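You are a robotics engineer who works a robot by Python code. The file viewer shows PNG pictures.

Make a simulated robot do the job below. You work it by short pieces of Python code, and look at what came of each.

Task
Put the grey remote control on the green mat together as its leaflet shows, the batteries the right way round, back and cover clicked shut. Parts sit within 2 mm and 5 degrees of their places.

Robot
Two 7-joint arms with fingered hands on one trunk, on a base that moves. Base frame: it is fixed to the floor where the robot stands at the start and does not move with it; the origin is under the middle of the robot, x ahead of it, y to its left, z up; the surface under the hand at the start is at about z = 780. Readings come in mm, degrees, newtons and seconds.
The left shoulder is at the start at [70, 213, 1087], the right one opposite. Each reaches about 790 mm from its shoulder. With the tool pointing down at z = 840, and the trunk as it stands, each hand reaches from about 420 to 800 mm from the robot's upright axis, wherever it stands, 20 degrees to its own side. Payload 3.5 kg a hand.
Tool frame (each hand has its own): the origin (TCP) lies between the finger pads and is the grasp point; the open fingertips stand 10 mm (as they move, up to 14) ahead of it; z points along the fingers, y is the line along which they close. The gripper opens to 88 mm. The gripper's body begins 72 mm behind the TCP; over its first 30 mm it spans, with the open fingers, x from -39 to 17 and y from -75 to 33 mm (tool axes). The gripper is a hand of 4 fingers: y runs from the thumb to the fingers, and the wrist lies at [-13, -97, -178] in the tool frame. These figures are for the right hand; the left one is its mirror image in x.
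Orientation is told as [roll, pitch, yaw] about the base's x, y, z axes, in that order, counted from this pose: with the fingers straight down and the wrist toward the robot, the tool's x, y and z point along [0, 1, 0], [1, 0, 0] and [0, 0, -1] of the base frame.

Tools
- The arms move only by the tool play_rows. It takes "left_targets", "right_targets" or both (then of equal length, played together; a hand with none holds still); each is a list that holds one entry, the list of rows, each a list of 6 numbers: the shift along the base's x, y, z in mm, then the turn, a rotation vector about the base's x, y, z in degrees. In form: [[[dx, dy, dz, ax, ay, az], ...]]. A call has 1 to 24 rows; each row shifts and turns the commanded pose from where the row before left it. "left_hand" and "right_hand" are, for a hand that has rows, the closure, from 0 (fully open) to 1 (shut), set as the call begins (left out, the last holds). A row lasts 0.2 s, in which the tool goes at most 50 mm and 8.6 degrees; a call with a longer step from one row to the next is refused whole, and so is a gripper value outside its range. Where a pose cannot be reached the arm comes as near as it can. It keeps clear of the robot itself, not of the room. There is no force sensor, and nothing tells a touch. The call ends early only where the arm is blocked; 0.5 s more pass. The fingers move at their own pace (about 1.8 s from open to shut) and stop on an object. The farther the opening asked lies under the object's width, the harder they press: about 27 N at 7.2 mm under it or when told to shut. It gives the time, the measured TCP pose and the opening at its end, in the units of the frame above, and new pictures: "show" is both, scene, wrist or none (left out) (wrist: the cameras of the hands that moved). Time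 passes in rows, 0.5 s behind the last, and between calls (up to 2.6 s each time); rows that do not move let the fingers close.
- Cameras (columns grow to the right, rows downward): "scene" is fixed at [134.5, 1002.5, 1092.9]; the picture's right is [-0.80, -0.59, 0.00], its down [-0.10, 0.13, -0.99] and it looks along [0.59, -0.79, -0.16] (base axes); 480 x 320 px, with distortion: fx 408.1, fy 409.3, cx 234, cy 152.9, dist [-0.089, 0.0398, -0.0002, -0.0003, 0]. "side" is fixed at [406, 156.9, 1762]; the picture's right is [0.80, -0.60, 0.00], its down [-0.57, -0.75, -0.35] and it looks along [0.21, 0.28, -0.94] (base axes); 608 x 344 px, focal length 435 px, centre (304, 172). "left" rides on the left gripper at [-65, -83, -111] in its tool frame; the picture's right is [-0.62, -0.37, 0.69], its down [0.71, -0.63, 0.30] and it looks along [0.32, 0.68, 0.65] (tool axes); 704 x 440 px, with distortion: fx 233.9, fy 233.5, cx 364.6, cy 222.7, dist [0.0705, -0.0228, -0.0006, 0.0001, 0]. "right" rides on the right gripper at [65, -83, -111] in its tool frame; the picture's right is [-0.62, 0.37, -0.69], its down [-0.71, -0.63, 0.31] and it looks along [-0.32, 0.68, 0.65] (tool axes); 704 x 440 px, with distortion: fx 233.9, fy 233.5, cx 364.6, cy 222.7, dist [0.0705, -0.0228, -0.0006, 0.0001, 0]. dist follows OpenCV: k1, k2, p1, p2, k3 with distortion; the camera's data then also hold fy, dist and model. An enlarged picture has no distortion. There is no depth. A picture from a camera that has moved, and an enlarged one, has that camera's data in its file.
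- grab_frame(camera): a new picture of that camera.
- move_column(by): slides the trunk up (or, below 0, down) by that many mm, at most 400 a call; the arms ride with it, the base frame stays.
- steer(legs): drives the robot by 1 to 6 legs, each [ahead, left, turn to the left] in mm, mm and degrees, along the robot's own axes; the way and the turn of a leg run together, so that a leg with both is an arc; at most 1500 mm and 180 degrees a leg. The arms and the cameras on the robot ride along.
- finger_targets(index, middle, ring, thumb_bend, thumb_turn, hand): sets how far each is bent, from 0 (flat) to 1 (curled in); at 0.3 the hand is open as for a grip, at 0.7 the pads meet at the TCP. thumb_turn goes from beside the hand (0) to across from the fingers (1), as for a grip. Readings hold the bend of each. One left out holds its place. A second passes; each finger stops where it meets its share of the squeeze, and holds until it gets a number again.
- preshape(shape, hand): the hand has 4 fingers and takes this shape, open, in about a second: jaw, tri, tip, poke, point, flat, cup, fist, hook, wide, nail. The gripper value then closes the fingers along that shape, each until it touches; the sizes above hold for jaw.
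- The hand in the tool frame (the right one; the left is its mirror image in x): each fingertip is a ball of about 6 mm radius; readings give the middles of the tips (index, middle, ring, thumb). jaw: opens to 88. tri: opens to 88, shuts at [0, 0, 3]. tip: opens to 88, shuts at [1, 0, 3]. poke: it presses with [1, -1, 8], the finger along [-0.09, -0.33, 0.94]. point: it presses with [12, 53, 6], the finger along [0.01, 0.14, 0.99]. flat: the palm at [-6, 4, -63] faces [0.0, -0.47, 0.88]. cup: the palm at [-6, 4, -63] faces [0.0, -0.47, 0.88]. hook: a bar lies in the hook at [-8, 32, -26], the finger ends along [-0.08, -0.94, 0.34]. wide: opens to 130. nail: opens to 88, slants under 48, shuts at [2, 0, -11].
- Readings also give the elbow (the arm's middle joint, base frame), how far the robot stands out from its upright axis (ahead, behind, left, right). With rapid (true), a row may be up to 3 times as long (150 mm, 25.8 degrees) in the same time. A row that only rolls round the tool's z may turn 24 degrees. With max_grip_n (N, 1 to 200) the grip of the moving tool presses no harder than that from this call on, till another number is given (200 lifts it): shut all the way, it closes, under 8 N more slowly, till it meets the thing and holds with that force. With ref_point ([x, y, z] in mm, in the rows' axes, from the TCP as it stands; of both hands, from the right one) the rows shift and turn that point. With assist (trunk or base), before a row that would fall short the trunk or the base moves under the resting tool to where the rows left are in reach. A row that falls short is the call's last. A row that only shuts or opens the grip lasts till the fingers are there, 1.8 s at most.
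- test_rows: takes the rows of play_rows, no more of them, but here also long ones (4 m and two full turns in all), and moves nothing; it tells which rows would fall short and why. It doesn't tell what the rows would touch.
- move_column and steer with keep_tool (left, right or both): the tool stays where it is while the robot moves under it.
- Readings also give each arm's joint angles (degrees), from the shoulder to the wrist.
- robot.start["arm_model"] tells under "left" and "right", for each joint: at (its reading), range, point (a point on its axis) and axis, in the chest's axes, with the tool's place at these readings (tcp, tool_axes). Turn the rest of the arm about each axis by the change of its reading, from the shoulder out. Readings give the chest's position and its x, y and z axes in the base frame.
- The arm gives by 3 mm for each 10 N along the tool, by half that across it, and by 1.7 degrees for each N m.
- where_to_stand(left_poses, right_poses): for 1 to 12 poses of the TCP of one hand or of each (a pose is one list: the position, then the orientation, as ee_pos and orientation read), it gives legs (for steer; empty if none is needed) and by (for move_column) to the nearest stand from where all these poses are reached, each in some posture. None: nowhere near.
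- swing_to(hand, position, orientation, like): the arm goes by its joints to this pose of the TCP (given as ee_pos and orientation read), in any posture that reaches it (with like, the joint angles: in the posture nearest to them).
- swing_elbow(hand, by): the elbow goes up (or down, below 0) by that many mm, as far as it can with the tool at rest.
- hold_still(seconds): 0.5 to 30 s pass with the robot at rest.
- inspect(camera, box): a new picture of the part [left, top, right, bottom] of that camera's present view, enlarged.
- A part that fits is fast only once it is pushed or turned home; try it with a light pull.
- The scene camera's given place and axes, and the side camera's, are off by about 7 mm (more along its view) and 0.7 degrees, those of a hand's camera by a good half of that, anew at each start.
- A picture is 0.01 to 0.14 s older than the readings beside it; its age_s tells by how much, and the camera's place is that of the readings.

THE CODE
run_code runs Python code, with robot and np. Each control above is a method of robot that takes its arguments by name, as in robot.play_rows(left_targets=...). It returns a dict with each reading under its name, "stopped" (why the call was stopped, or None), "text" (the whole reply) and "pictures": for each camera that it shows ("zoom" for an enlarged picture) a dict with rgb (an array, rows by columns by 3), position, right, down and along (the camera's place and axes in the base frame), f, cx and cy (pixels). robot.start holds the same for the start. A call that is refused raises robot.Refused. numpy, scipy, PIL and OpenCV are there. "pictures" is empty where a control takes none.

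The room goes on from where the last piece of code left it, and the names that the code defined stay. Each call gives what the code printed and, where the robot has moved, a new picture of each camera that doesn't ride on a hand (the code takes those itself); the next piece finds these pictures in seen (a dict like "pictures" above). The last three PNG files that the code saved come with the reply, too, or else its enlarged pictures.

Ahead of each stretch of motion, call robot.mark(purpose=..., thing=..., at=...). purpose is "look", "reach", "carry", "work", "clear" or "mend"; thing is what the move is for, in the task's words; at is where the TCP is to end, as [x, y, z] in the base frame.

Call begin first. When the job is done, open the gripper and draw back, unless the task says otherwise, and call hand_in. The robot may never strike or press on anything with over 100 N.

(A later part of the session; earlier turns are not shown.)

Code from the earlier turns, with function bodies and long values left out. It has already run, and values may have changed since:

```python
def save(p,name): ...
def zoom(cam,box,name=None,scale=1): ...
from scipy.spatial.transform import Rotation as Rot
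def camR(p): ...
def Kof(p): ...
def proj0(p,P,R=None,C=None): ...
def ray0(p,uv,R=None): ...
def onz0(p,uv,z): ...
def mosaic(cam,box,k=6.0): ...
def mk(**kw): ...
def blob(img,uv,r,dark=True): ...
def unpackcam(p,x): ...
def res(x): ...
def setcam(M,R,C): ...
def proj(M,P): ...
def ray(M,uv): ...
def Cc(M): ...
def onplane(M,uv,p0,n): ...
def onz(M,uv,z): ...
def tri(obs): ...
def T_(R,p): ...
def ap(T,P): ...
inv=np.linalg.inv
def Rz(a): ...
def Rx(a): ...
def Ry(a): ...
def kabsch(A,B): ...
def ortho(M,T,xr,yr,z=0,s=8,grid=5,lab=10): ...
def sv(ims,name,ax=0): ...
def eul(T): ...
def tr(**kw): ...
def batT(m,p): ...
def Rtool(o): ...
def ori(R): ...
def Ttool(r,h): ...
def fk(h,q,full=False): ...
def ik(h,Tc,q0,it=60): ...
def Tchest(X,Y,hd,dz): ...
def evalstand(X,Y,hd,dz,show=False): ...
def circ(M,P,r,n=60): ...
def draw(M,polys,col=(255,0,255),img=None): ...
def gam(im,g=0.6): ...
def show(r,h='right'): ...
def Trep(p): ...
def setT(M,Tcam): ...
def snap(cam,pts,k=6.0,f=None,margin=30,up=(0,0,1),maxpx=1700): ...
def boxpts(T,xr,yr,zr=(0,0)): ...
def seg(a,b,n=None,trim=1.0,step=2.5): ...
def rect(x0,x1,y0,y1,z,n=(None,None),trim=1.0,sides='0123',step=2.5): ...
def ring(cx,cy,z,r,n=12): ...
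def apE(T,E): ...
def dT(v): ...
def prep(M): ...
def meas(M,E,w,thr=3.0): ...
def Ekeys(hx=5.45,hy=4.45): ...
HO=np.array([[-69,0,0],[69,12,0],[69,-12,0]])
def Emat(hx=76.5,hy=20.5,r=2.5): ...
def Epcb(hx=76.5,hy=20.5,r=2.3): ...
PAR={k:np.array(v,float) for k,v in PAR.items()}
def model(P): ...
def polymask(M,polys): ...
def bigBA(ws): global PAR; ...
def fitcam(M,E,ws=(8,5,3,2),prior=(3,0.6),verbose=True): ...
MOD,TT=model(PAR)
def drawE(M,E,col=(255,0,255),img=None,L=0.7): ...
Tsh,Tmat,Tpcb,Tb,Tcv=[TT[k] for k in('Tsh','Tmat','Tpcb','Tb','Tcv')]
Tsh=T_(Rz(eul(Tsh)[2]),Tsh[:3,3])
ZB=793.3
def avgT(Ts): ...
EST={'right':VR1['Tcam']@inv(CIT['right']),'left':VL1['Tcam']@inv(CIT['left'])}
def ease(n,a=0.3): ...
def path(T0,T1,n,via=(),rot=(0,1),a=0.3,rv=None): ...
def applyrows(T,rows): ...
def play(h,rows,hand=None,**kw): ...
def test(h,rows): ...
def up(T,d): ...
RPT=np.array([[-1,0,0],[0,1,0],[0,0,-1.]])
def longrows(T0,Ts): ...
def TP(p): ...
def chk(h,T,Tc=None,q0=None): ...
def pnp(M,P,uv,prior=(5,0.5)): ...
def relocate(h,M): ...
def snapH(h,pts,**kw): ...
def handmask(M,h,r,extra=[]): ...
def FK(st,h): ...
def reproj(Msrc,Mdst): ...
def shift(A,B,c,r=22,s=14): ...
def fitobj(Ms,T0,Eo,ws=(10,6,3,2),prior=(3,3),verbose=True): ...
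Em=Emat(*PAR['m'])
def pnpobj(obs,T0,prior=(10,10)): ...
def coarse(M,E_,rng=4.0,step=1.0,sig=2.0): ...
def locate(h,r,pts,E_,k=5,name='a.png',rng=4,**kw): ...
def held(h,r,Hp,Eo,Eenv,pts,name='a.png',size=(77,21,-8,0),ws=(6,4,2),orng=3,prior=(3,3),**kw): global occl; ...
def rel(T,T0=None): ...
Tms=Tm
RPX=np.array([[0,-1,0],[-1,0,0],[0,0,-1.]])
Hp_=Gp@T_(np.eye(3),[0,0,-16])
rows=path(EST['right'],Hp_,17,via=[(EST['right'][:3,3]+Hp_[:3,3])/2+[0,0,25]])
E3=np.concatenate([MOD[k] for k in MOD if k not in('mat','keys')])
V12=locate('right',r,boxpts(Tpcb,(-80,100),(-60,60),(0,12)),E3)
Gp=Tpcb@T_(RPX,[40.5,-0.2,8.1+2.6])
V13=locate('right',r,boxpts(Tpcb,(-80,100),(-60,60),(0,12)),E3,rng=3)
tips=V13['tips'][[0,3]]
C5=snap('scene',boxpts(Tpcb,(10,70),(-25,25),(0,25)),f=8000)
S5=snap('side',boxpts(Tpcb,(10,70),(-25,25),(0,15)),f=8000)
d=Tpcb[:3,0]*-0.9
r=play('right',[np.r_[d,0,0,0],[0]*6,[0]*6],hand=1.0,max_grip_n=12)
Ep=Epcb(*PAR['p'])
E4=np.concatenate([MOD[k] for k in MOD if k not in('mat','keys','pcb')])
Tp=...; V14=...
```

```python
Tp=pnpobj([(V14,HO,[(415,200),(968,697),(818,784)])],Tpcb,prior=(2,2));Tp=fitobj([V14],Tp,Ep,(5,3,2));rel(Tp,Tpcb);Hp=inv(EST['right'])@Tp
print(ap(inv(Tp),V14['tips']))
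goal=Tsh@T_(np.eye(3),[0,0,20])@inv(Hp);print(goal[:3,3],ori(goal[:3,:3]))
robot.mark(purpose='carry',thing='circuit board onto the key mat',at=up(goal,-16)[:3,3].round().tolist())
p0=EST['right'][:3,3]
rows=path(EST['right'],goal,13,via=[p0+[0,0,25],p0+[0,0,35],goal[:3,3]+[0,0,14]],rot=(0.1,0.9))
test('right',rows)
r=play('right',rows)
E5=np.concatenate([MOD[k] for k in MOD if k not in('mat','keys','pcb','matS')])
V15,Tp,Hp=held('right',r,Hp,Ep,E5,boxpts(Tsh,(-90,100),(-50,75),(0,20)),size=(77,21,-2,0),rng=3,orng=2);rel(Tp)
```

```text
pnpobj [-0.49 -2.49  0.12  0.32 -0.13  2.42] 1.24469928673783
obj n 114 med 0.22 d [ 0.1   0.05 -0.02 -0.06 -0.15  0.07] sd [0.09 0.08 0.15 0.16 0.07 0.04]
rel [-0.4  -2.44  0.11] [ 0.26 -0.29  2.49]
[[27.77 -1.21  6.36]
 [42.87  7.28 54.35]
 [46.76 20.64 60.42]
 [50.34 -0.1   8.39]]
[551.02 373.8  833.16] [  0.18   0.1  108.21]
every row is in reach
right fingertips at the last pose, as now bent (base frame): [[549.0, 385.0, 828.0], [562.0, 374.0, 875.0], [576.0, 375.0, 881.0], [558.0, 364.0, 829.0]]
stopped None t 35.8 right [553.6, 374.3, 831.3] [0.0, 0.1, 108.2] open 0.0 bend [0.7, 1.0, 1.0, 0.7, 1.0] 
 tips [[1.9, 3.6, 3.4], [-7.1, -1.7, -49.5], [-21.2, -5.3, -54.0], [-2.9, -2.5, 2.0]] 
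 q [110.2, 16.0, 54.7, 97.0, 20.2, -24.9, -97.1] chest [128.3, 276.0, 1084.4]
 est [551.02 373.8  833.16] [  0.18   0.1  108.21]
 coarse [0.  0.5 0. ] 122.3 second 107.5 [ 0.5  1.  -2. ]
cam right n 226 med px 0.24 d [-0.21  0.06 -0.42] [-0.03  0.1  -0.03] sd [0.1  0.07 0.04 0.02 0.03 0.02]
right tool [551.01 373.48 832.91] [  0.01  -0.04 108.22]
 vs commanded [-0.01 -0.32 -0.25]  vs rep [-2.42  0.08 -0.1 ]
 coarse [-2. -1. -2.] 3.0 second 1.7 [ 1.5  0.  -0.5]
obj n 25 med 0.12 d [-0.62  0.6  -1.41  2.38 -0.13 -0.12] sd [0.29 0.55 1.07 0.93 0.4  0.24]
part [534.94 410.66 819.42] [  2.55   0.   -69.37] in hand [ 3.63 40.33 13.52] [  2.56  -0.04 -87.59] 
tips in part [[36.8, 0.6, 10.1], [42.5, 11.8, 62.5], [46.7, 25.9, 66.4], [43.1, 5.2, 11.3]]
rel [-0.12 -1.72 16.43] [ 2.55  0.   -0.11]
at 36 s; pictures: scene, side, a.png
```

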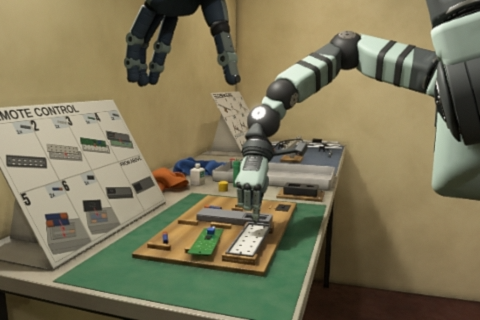

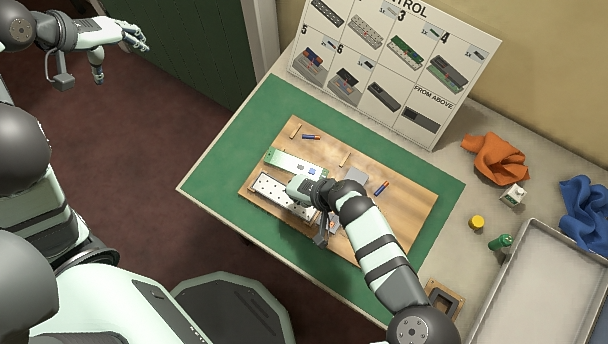

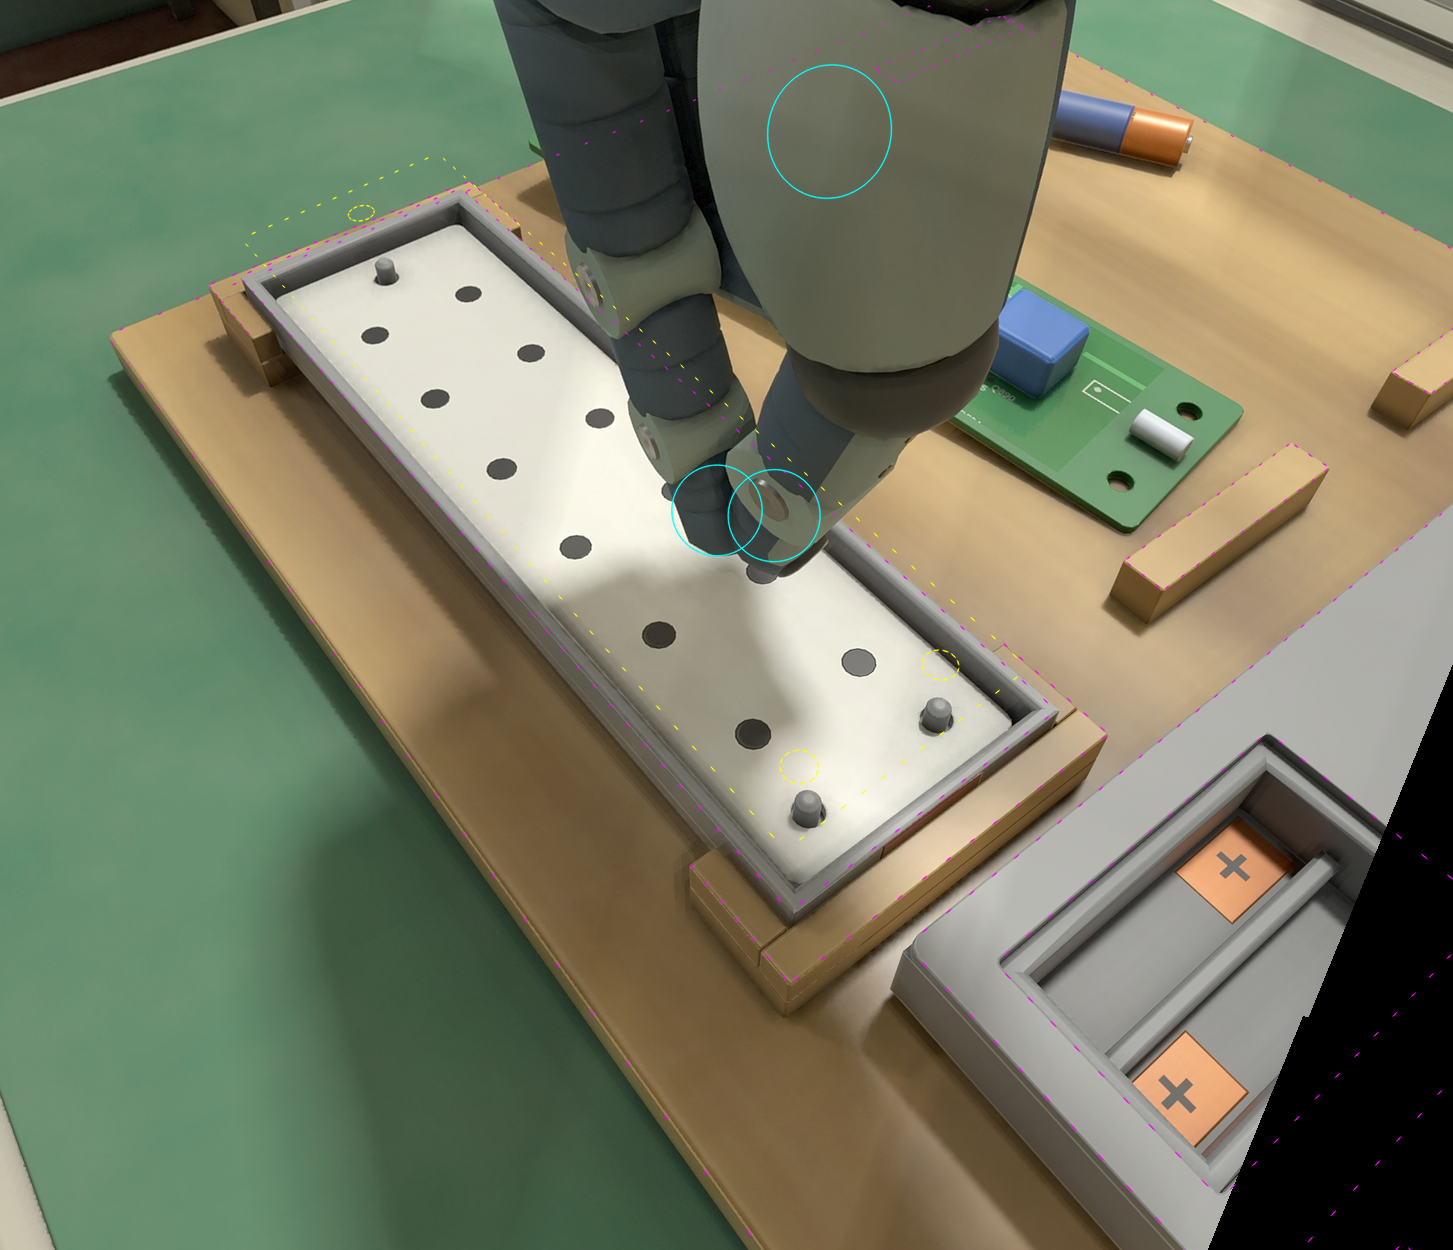

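```python
S6=snap('side',boxpts(Tpcb,(-95,95),(-40,40)),f=3000);C6=snap('scene',boxpts(Tpcb,(-95,95),(-45,45),(0,10)),f=3500)
L6=locate('left',last,boxpts(Tpcb,(-95,95),(-90,60)),E5,name=None,k=6)
sv([gam(M['rgb'],.8) for M in(S6,C6,L6)],'a.png',1);print([M['rgb'].shape for M in(S6,C6,L6)])
```

```text
coarse [ 0.   1.  -0.5] 140.4 second 135.1 [ 1.   0.5 -2.5]
cam left n 253 med px 0.24 d [-0.31 -0.86  0.56] [-0.01 -0.08  0.09] sd [0.41 0.35 0.25 0.03 0.04 0.04]
left tool [ 413.06  706.71 1096.35] [-0.01  0.09  8.06]
 vs commanded [-0.24 -1.66  1.23]  vs rep [ 2.47 -3.78  4.7 ]
[(509, 660, 3), (387, 652, 3), (569, 667, 3)]
at 36 s; pictures: a.png
```

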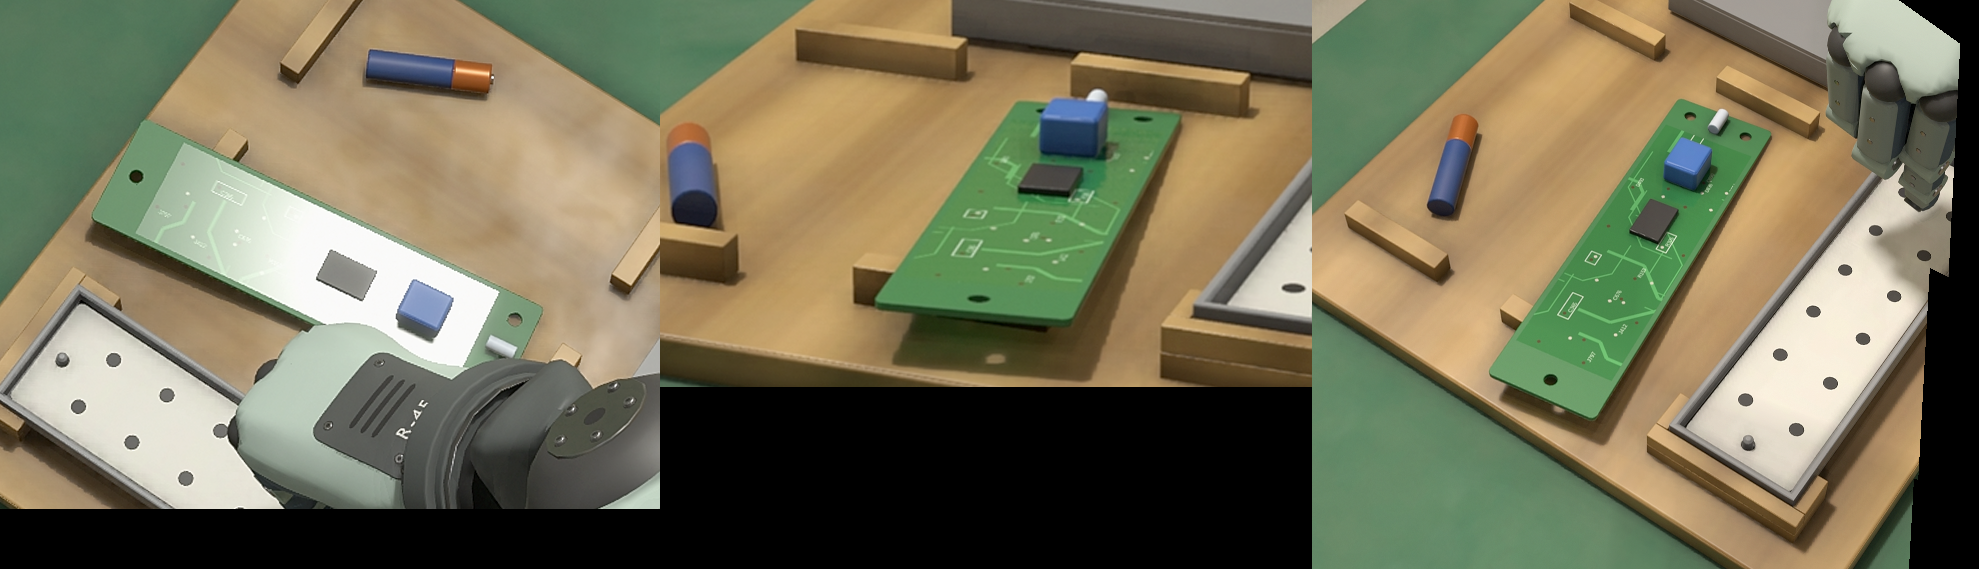

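```python
Tp=pnpobj([(S6,HO[:2],[(136,176),(514,319)]),(C6,HO[[0,2]],[(978-660,298),(1143-660,119)]),(L6,HO,[(1550-1312,379),(1690-1312,115),(1745-1312,136)]),(V15,HO[1:],[(1189,411),(1120,481)])],Tpcb)
Tp=fitobj([S6,C6,L6,V15],Tp,Ep,(3,2));rel(Tp,Tpcb);Tpcb2=Tp.copy();print(Tp[:3,3],eul(Tp));print(ap(inv(Tsh)@Tp,[[0,-20.5,0]]))
Gp=Tpcb2@T_(RPT,[0,0,-0.2+3.0]);print(Gp[:3,3],ori(Gp[:3,:3]),ap(Gp,[[6.8,27,3],[-6.8,27,3],[0,-27,3]])[:,2]-ZB)
Hp_=Gp@T_(np.eye(3),[0,0,-18])
robot.mark(purpose='mend',thing='circuit board',at=Gp[:3,3].round().tolist())
r=robot.preshape(shape='tri',hand='right');show(r)
rows=path(EST['right'],Hp_,14,via=[(EST['right'][:3,3]+Hp_[:3,3])/2+[0,0,15]])
test('right',rows)
r=play('right',rows,hand=0.455)
MOD['pcb']=apE(Tpcb2,Ep)
E3=np.concatenate([MOD[k] for k in MOD if k not in('mat','keys')])
V16=locate('right',r,boxpts(Tpcb2,(-85,95),(-70,50),(0,12)),E3)
print(ap(inv(Tpcb2),V16['tips']))
```

```text
pnpobj [-2.   -6.44  0.28  0.27  0.15  2.04] 0.9018521552234517
obj n 435 med 0.22 d [ 0.07 -0.1  -0.18 -0.36 -0.13  0.01] sd [0.03 0.02 0.02 0.06 0.02 0.02]
rel [-1.93 -6.54  0.1 ] [-0.08  0.02  2.06]
[603.04 457.28 801.92] [  0.45   4.18 -60.01]
[[-16.32  58.23  -1.22]]
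[603.12 457.09 804.72] [ 4.18 -0.45 29.95] [9.13 8.14 8.21]
stopped None t 36.7 right [553.5, 374.4, 831.3] [0.0, 0.1, 108.3] open 82.6 bend [0.33, 0.33, 0.96, 0.32, 0.97] 
 tips [[6.1, 44.4, 3.7], [-7.3, 47.1, 4.2], [-21.0, -5.2, -47.2], [-0.3, -47.8, 2.2]] 
 q [110.2, 16.0, 54.7, 97.0, 20.2, -25.0, -97.1] chest [128.3, 276.0, 1084.4]
every row is in reach
right fingertips at the last pose, as now bent (base frame): [[643.0, 485.0, 817.0], [651.0, 474.0, 816.0], [615.0, 433.0, 867.0], [566.0, 433.0, 819.0]]
stopped None t 39.8 right [608.0, 457.2, 821.0] [4.5, -0.1, 29.8] open 48.0 bend [0.48, 0.48, 0.95, 0.49, 1.0] 
 tips [[6.4, 29.5, 4.3], [-7.1, 30.4, 2.6], [-21.1, -6.1, -46.7], [0.5, -30.0, 2.3]] 
 q [103.8, -2.4, 66.5, 89.1, 49.5, 19.6, -19.6] chest [127.5, 277.0, 1086.9]
 est [603.65 455.88 822.67] [ 4.18 -0.45 29.95]
 coarse [-1.   0.5  0. ] 122.5 second 84.2 [-0.5  0.5 -2. ]
cam right n 306 med px 0.45 d [ 0.05 -0.25 -0.13] [ 0.27 -0.14 -0.37] sd [0.07 0.04 0.03 0.01 0.02 0.01]
right tool [604.79 455.83 822.58] [ 4.54 -0.18 30.24]
 vs commanded [ 1.14 -0.05 -0.09]  vs rep [-1.34 -1.93  2.62]
[[ -5.94  30.41  16.34]
 [  7.56  31.38  17.95]
 [ 22.04  -4.81  67.34]
 [  0.24 -29.05  18.6 ]]
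at 40 s; pictures: scene, side, a.png
```

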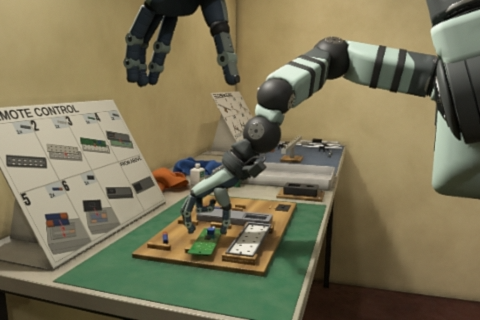

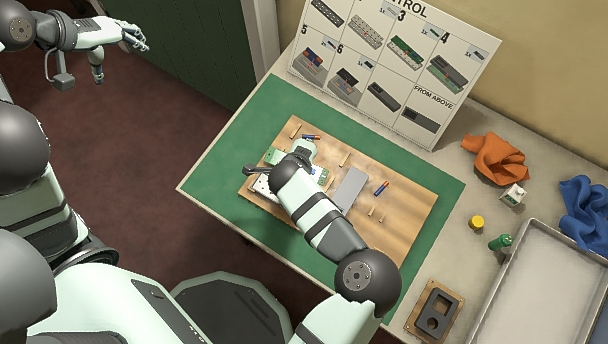

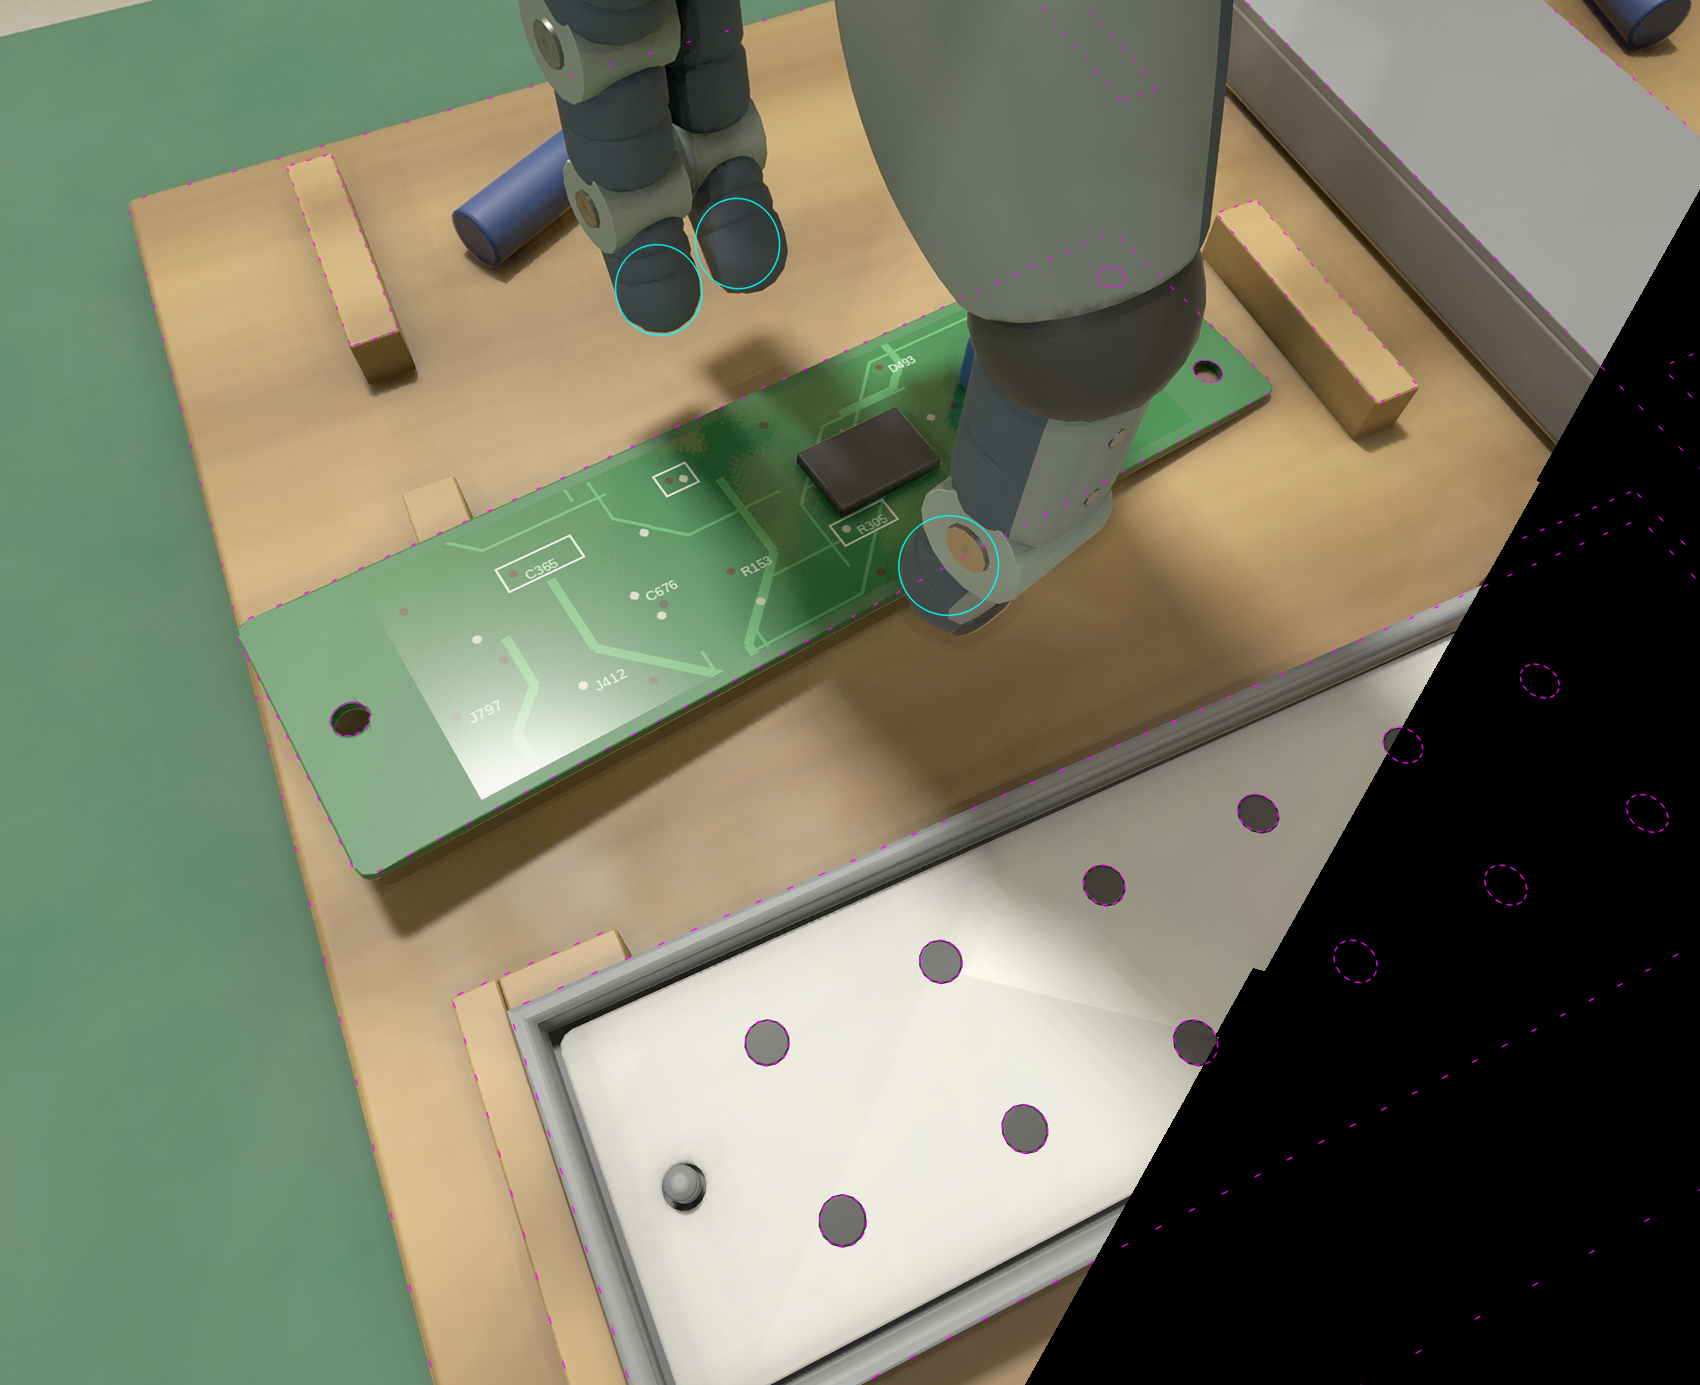

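```python
Gp=Tpcb2@T_(RPT,[0.5,0,-0.4+3.0])
r=play('right',path(EST['right'],Gp,5,via=[Gp[:3,3]-Gp[:3,2]*8]))
V17=locate('right',r,boxpts(Tpcb2,(-85,95),(-70,50),(0,12)),E3,rng=3,name=None)
print(ap(inv(Tpcb2),V17['tips']),V17['tips'][:,2]-ZB)
tips=V17['tips'][[0,1,3]]
C5=snap('scene',boxpts(Tpcb2,(-20,20),(-45,45),(-10,20)),f=9000)
sv([draw(M,[circ(M,t,6) for t in tips],(0,255,255),img=drawE(M,MOD['pcb'],img=gam(M['rgb'],.6))) for M in(C5,)],'b.png',1)
```

```text
stopped None t 41.1 right [605.0, 457.9, 802.8] [3.9, -0.2, 30.1] open 48.0 bend [0.48, 0.48, 0.95, 0.49, 1.0] 
 tips [[6.4, 29.5, 4.3], [-7.1, 30.4, 2.6], [-21.1, -6.1, -46.7], [0.5, -30.0, 2.3]] 
 q [101.1, -3.1, 65.7, 88.0, 48.9, 21.9, -20.9] chest [128.2, 277.6, 1086.8]
 est [603.36 456.67 804.48] [ 4.18 -0.45 29.95]
 coarse [-0.5  0.   0. ] 145.3 second 99.8 [ 0.   0.5 -2. ]
cam right n 287 med px 0.44 d [ 0.   -0.03  0.52] [-0.13 -0.05  0.05] sd [0.05 0.04 0.03 0.01 0.02 0.01]
right tool [603.64 456.39 804.82] [ 4.03 -0.2  29.92]
 vs commanded [ 0.28 -0.28  0.34]  vs rep [-1.48 -1.16  1.75]
[[ -5.51  29.59  -1.48]
 [  7.99  30.48   0.25]
 [ 21.83  -5.81  49.75]
 [  0.34 -29.91   0.8 ]] [ 7.78  8.53 56.6   9.16]
at 41 s; pictures: scene, side, b.png
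```

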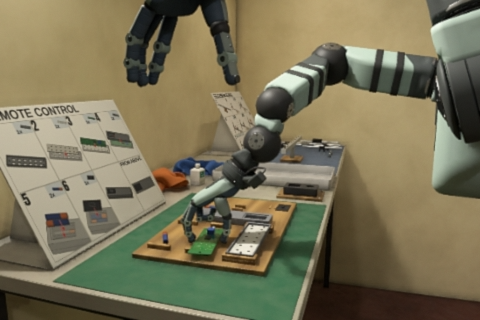

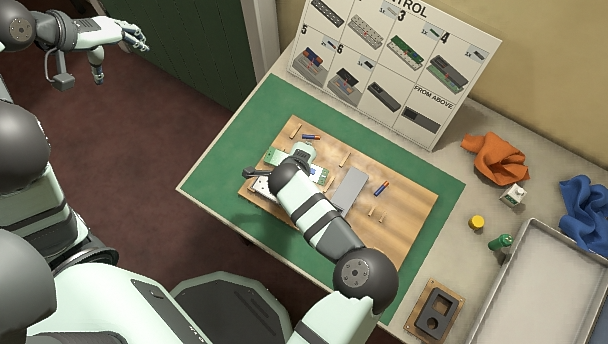

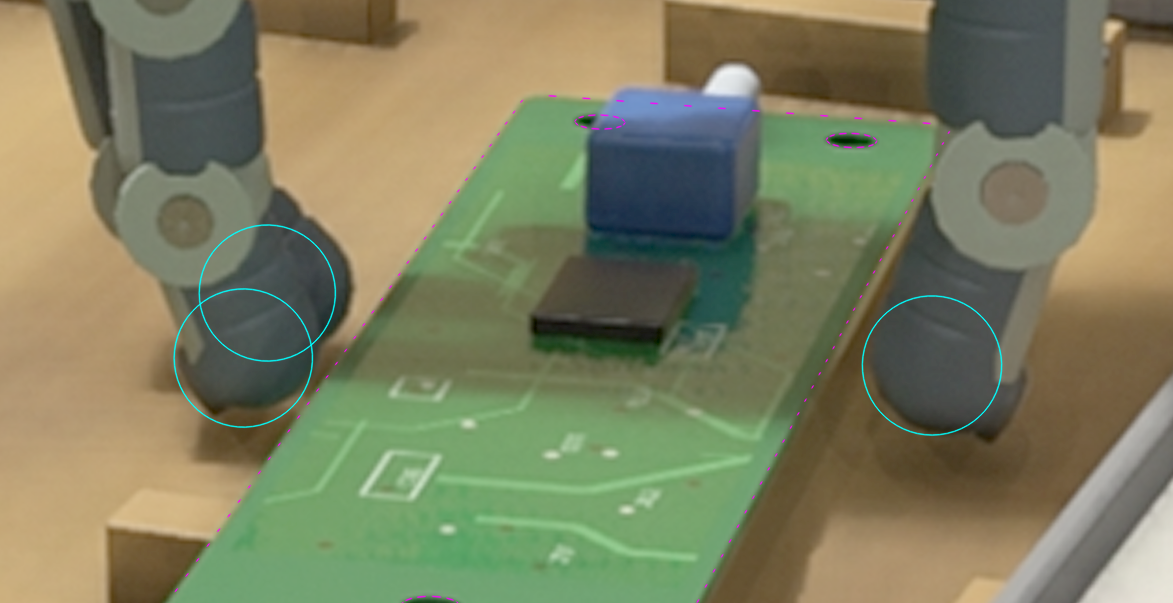

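```python
r=play('right',[[0,0,-1.3,0,0,0]]+[[0]*6]*4,hand=1.0,max_grip_n=5)
E4=np.concatenate([MOD[k] for k in MOD if k not in('mat','keys','pcb')])
V18,Tp,Hp=held('right',r,inv(EST['right'])@Tpcb2,Ep,E4,boxpts(Tpcb2,(-85,95),(-70,50),(0,12)),size=(77,21,-2,0),rng=2,orng=3,ws=(12,8,4,2));rel(Tp,Tpcb2)
tips=V18['tips'][[0,1,3]]
C5=snap('scene',boxpts(Tpcb2,(-20,20),(-45,45),(-10,20)),f=9000)
sv([draw(M,[circ(M,t,6) for t in tips],(0,255,255),img=drawE(M,apE(Tp,Ep),img=gam(M['rgb'],.6))) for M in(C5,)],'b.png',1)
```

```text
stopped None t 42.5 right [605.3, 456.3, 801.9] [3.9, -0.4, 29.4] open 36.8 bend [0.53, 0.53, 0.98, 0.53, 1.0] 
 tips [[7.0, 23.9, 2.2], [-6.3, 24.9, 3.5], [-20.4, -6.3, -50.9], [0.3, -26.1, 2.9]] 
 q [101.0, -3.3, 65.7, 88.0, 49.1, 22.4, -20.3] chest [127.9, 277.5, 1086.8]
 est [603.64 456.39 803.52] [ 4.03 -0.2  29.92]
 coarse [ 0.5 -0.5 -0.5] 113.4 second 57.9 [ 0.  -0.5  1.5]
cam right n 207 med px 0.38 d [ 0.32 -0.   -0.22] [-0.06 -0.02 -0.  ] sd [0.07 0.03 0.02 0.01 0.02 0.01]
right tool [603.37 456.75 803.73] [ 3.95 -0.43 29.44]
 vs commanded [-0.27  0.37  0.21]  vs rep [-0.96 -1.93  1.25]
 coarse [-2. -2.  0.] 31.0 second 29.2 [-1. -1. -2.]
obj n 67 med 0.07 d [-0.09  1.14 -0.16 -0.15  0.02  1.03] sd [0.06 0.34 0.54 0.4  0.12 0.09]
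part [601.72 456.3  802.  ] [  0.61   4.09 -59.44] in hand [ 0.29 -1.67  1.74] [0.11 0.16 1.08] 
tips in part [[-6.2, 25.7, -0.5], [7.1, 26.4, -1.8], [20.5, -4.9, 52.7], [-0.5, -24.4, -1.1]]
rel [ 0.19 -1.63  0.1 ] [ 0.11 -0.08  0.57]
at 42 s; pictures: scene, side, a.png, b.png
```

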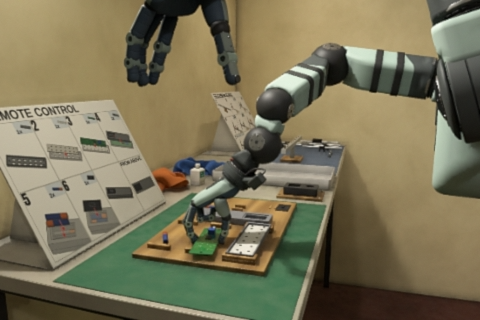

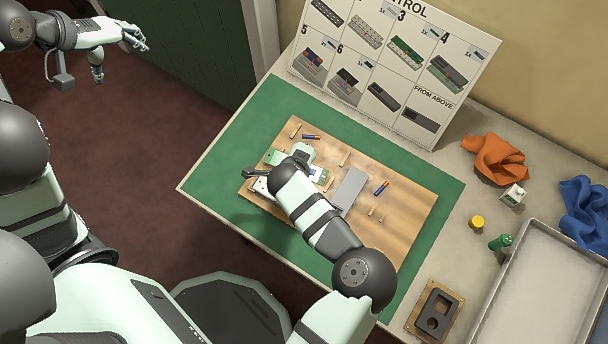

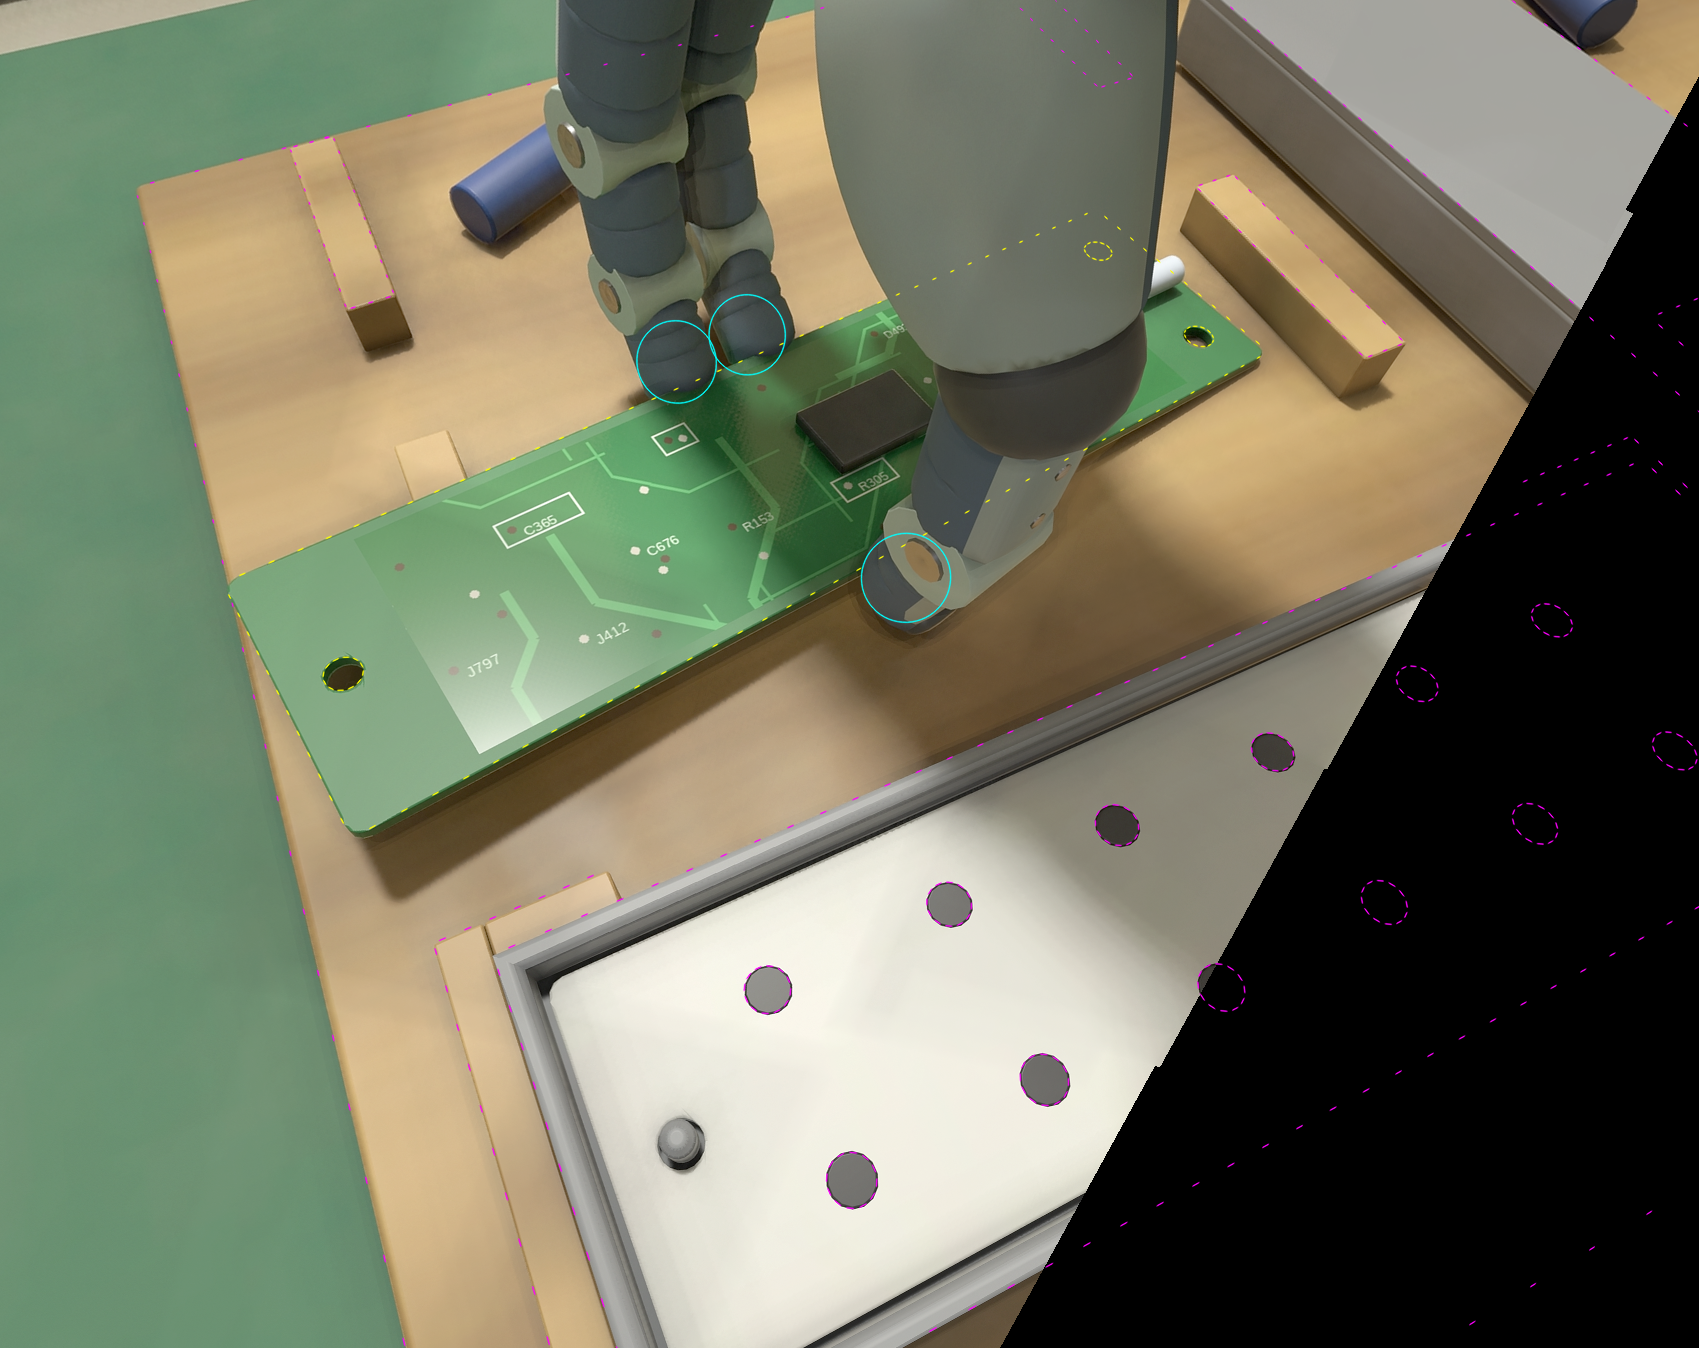

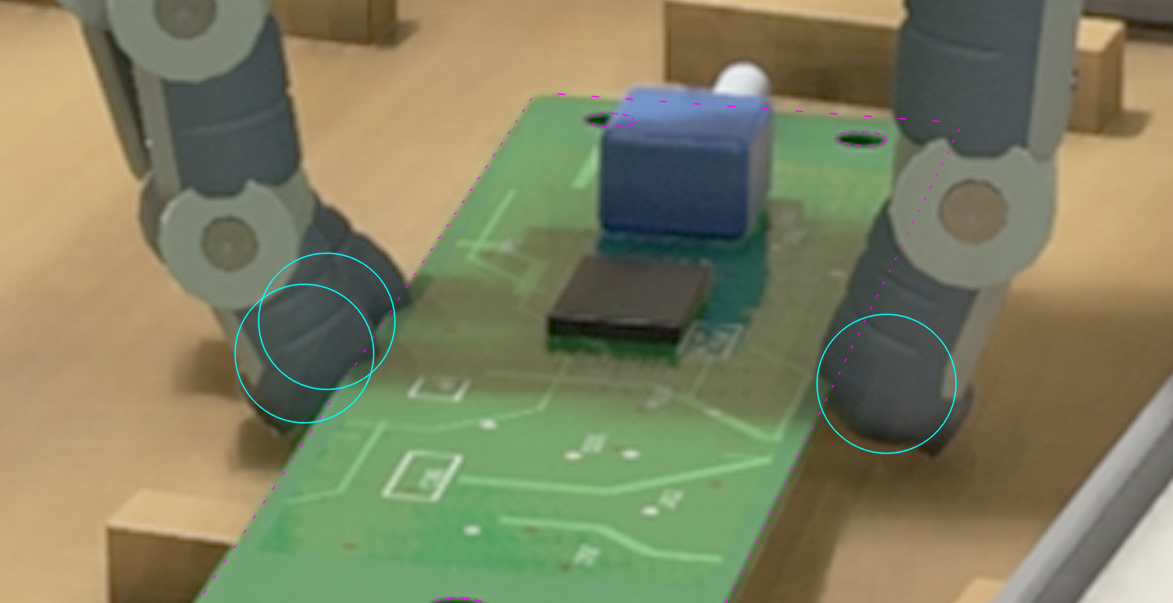

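```python
robot.mark(purpose='carry',thing='circuit board onto the key mat',at=[537,411,819])
g=up(EST['right'],18);g[:3,:3]=Rot.from_rotvec(Tp[:3,1]*-3,degrees=True).as_matrix()@g[:3,:3]
r=play('right',path(EST['right'],g,5,rot=(0.2,1)))
V19,Tp,Hp=held('right',r,Hp,Ep,E4,boxpts(up(Tpcb2,10),(-85,95),(-70,50),(0,12)),size=(77,21,-2,0),rng=3,orng=2,ws=(12,8,4,2));rel(Tp)
```

```text
stopped None t 43.8 right [606.3, 457.4, 819.7] [1.2, -0.4, 29.4] open 31.4 bend [0.57, 0.56, 1.0, 0.56, 1.0] 
 tips [[6.6, 20.0, 2.9], [-8.0, 22.5, 3.0], [-21.2, -4.7, -53.5], [0.0, -21.4, 1.8]] 
 q [103.7, -5.1, 66.7, 87.8, 53.1, 20.8, -18.7] chest [128.1, 277.7, 1086.8]
 est [603.37 456.75 821.73] [ 0.95 -0.48 29.43]
 coarse [0.  0.5 2. ] 125.7 second 78.7 [0.5 0.5 0. ]
cam right n 233 med px 0.39 d [ 0.34  0.21 -0.1 ] [-0.03 -0.09 -0.08] sd [0.06 0.04 0.02 0.01 0.02 0.01]
right tool [603.55 456.44 819.48] [ 1.25 -0.41 29.49]
 vs commanded [ 0.18 -0.31 -2.25]  vs rep [-0.68 -2.44  0.21]
 coarse [-2. -2. -2.] 7.5 second 4.6 [-1.  -1.  -0.5]
obj n 31 med 0.29 d [-0.21  0.44 -0.49 -1.    2.51  3.03] sd [0.19 1.4  2.32 1.76 0.29 0.14]
part [600.21 454.33 815.25] [ -0.32   3.9  -56.38] in hand [-0.29 -3.98  4.2 ] [-0.82  2.68  4.1 ] 
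tips in part [[-5.2, 24.4, 1.4], [9.5, 25.8, 2.0], [18.1, -3.1, 58.6], [-1.6, -17.4, 2.1]]
rel [-17.85  74.78  12.26] [-0.32  3.9  12.89]
at 44 s; pictures: scene, side, a.png
```

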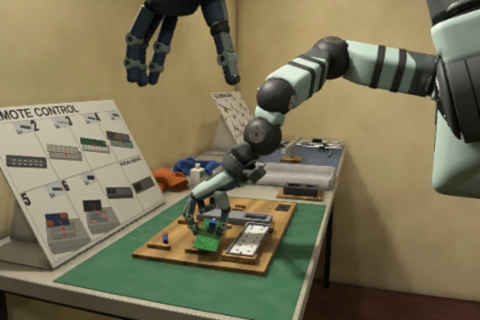

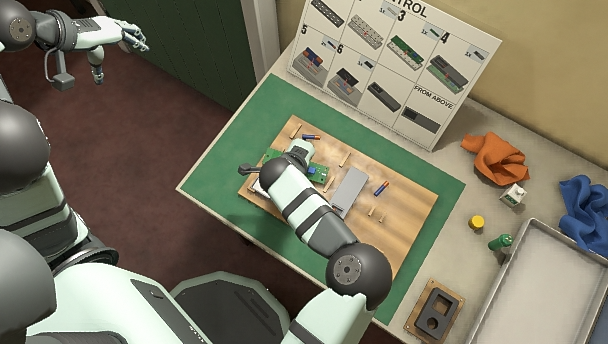

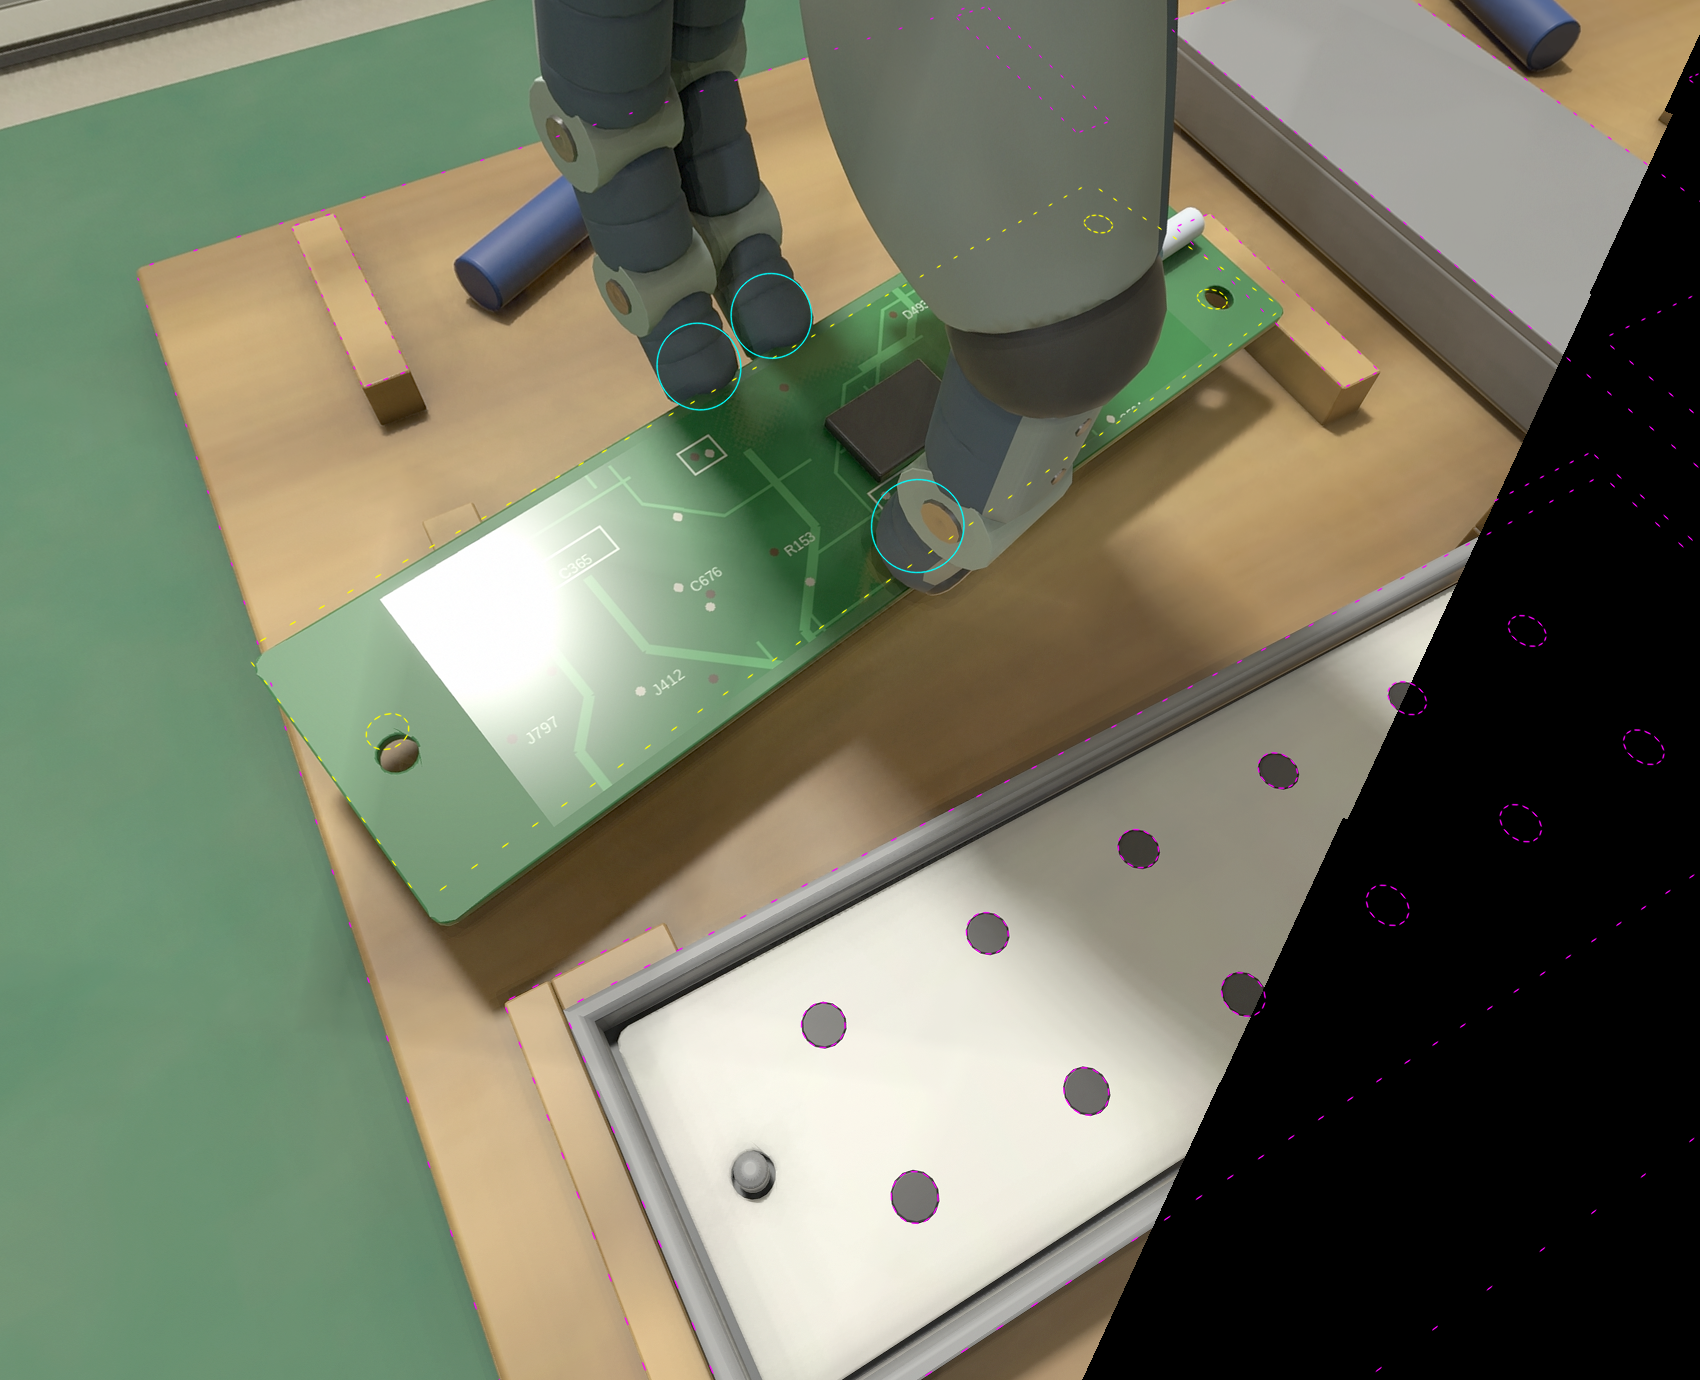

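```python
C6=snap('scene',boxpts(Tp,(-85,85),(-45,45),(-10,20)),f=7000)
Tp=pnpobj([(V19,[HO[0],HO[2],[-75.8,-19.8,0],[-75.8,19.8,0],[75.8,-19.8,0]],[(397,753),(1218,297),(446,919),(258,664),(1282,311)])],Tp)
Tp=fitobj([V19,C6],Tp,Ep,(8,5,3,2));Hp=inv(EST['right'])@Tp;rel(Tp);print(Hp[:3,3],Rot.from_matrix(RPT.T@Hp[:3,:3]).as_euler('xyz',degrees=True),ap(inv(Tp),V19['tips']))
tips=V19['tips'][[0,1,3]]
sv([draw(M,[circ(M,t,6) for t in tips],(0,255,255),img=drawE(M,apE(Tp,Ep),img=gam(M['rgb'],.6))) for M in(C6,)],'b.png',1)
```

```text
pnpobj [-0.16 -0.9  -0.58  8.12 -2.64  0.12] 2.70747350702527
obj n 175 med 0.38 d [ 0.    0.17  0.12  1.19 -0.75 -0.26] sd [0.02 0.02 0.02 0.09 0.02 0.02]
rel [-17.87  74.    11.84] [ 8.99  0.56 12.46]
[-0.16 -4.74  4.62] [ 8.5  -0.66  3.71] [[ -5.13  25.11  -1.96]
 [  9.6   26.61  -2.45]
 [ 21.66   7.25  57.43]
 [ -1.21 -16.01   5.25]]
at 44 s; pictures: b.png
```

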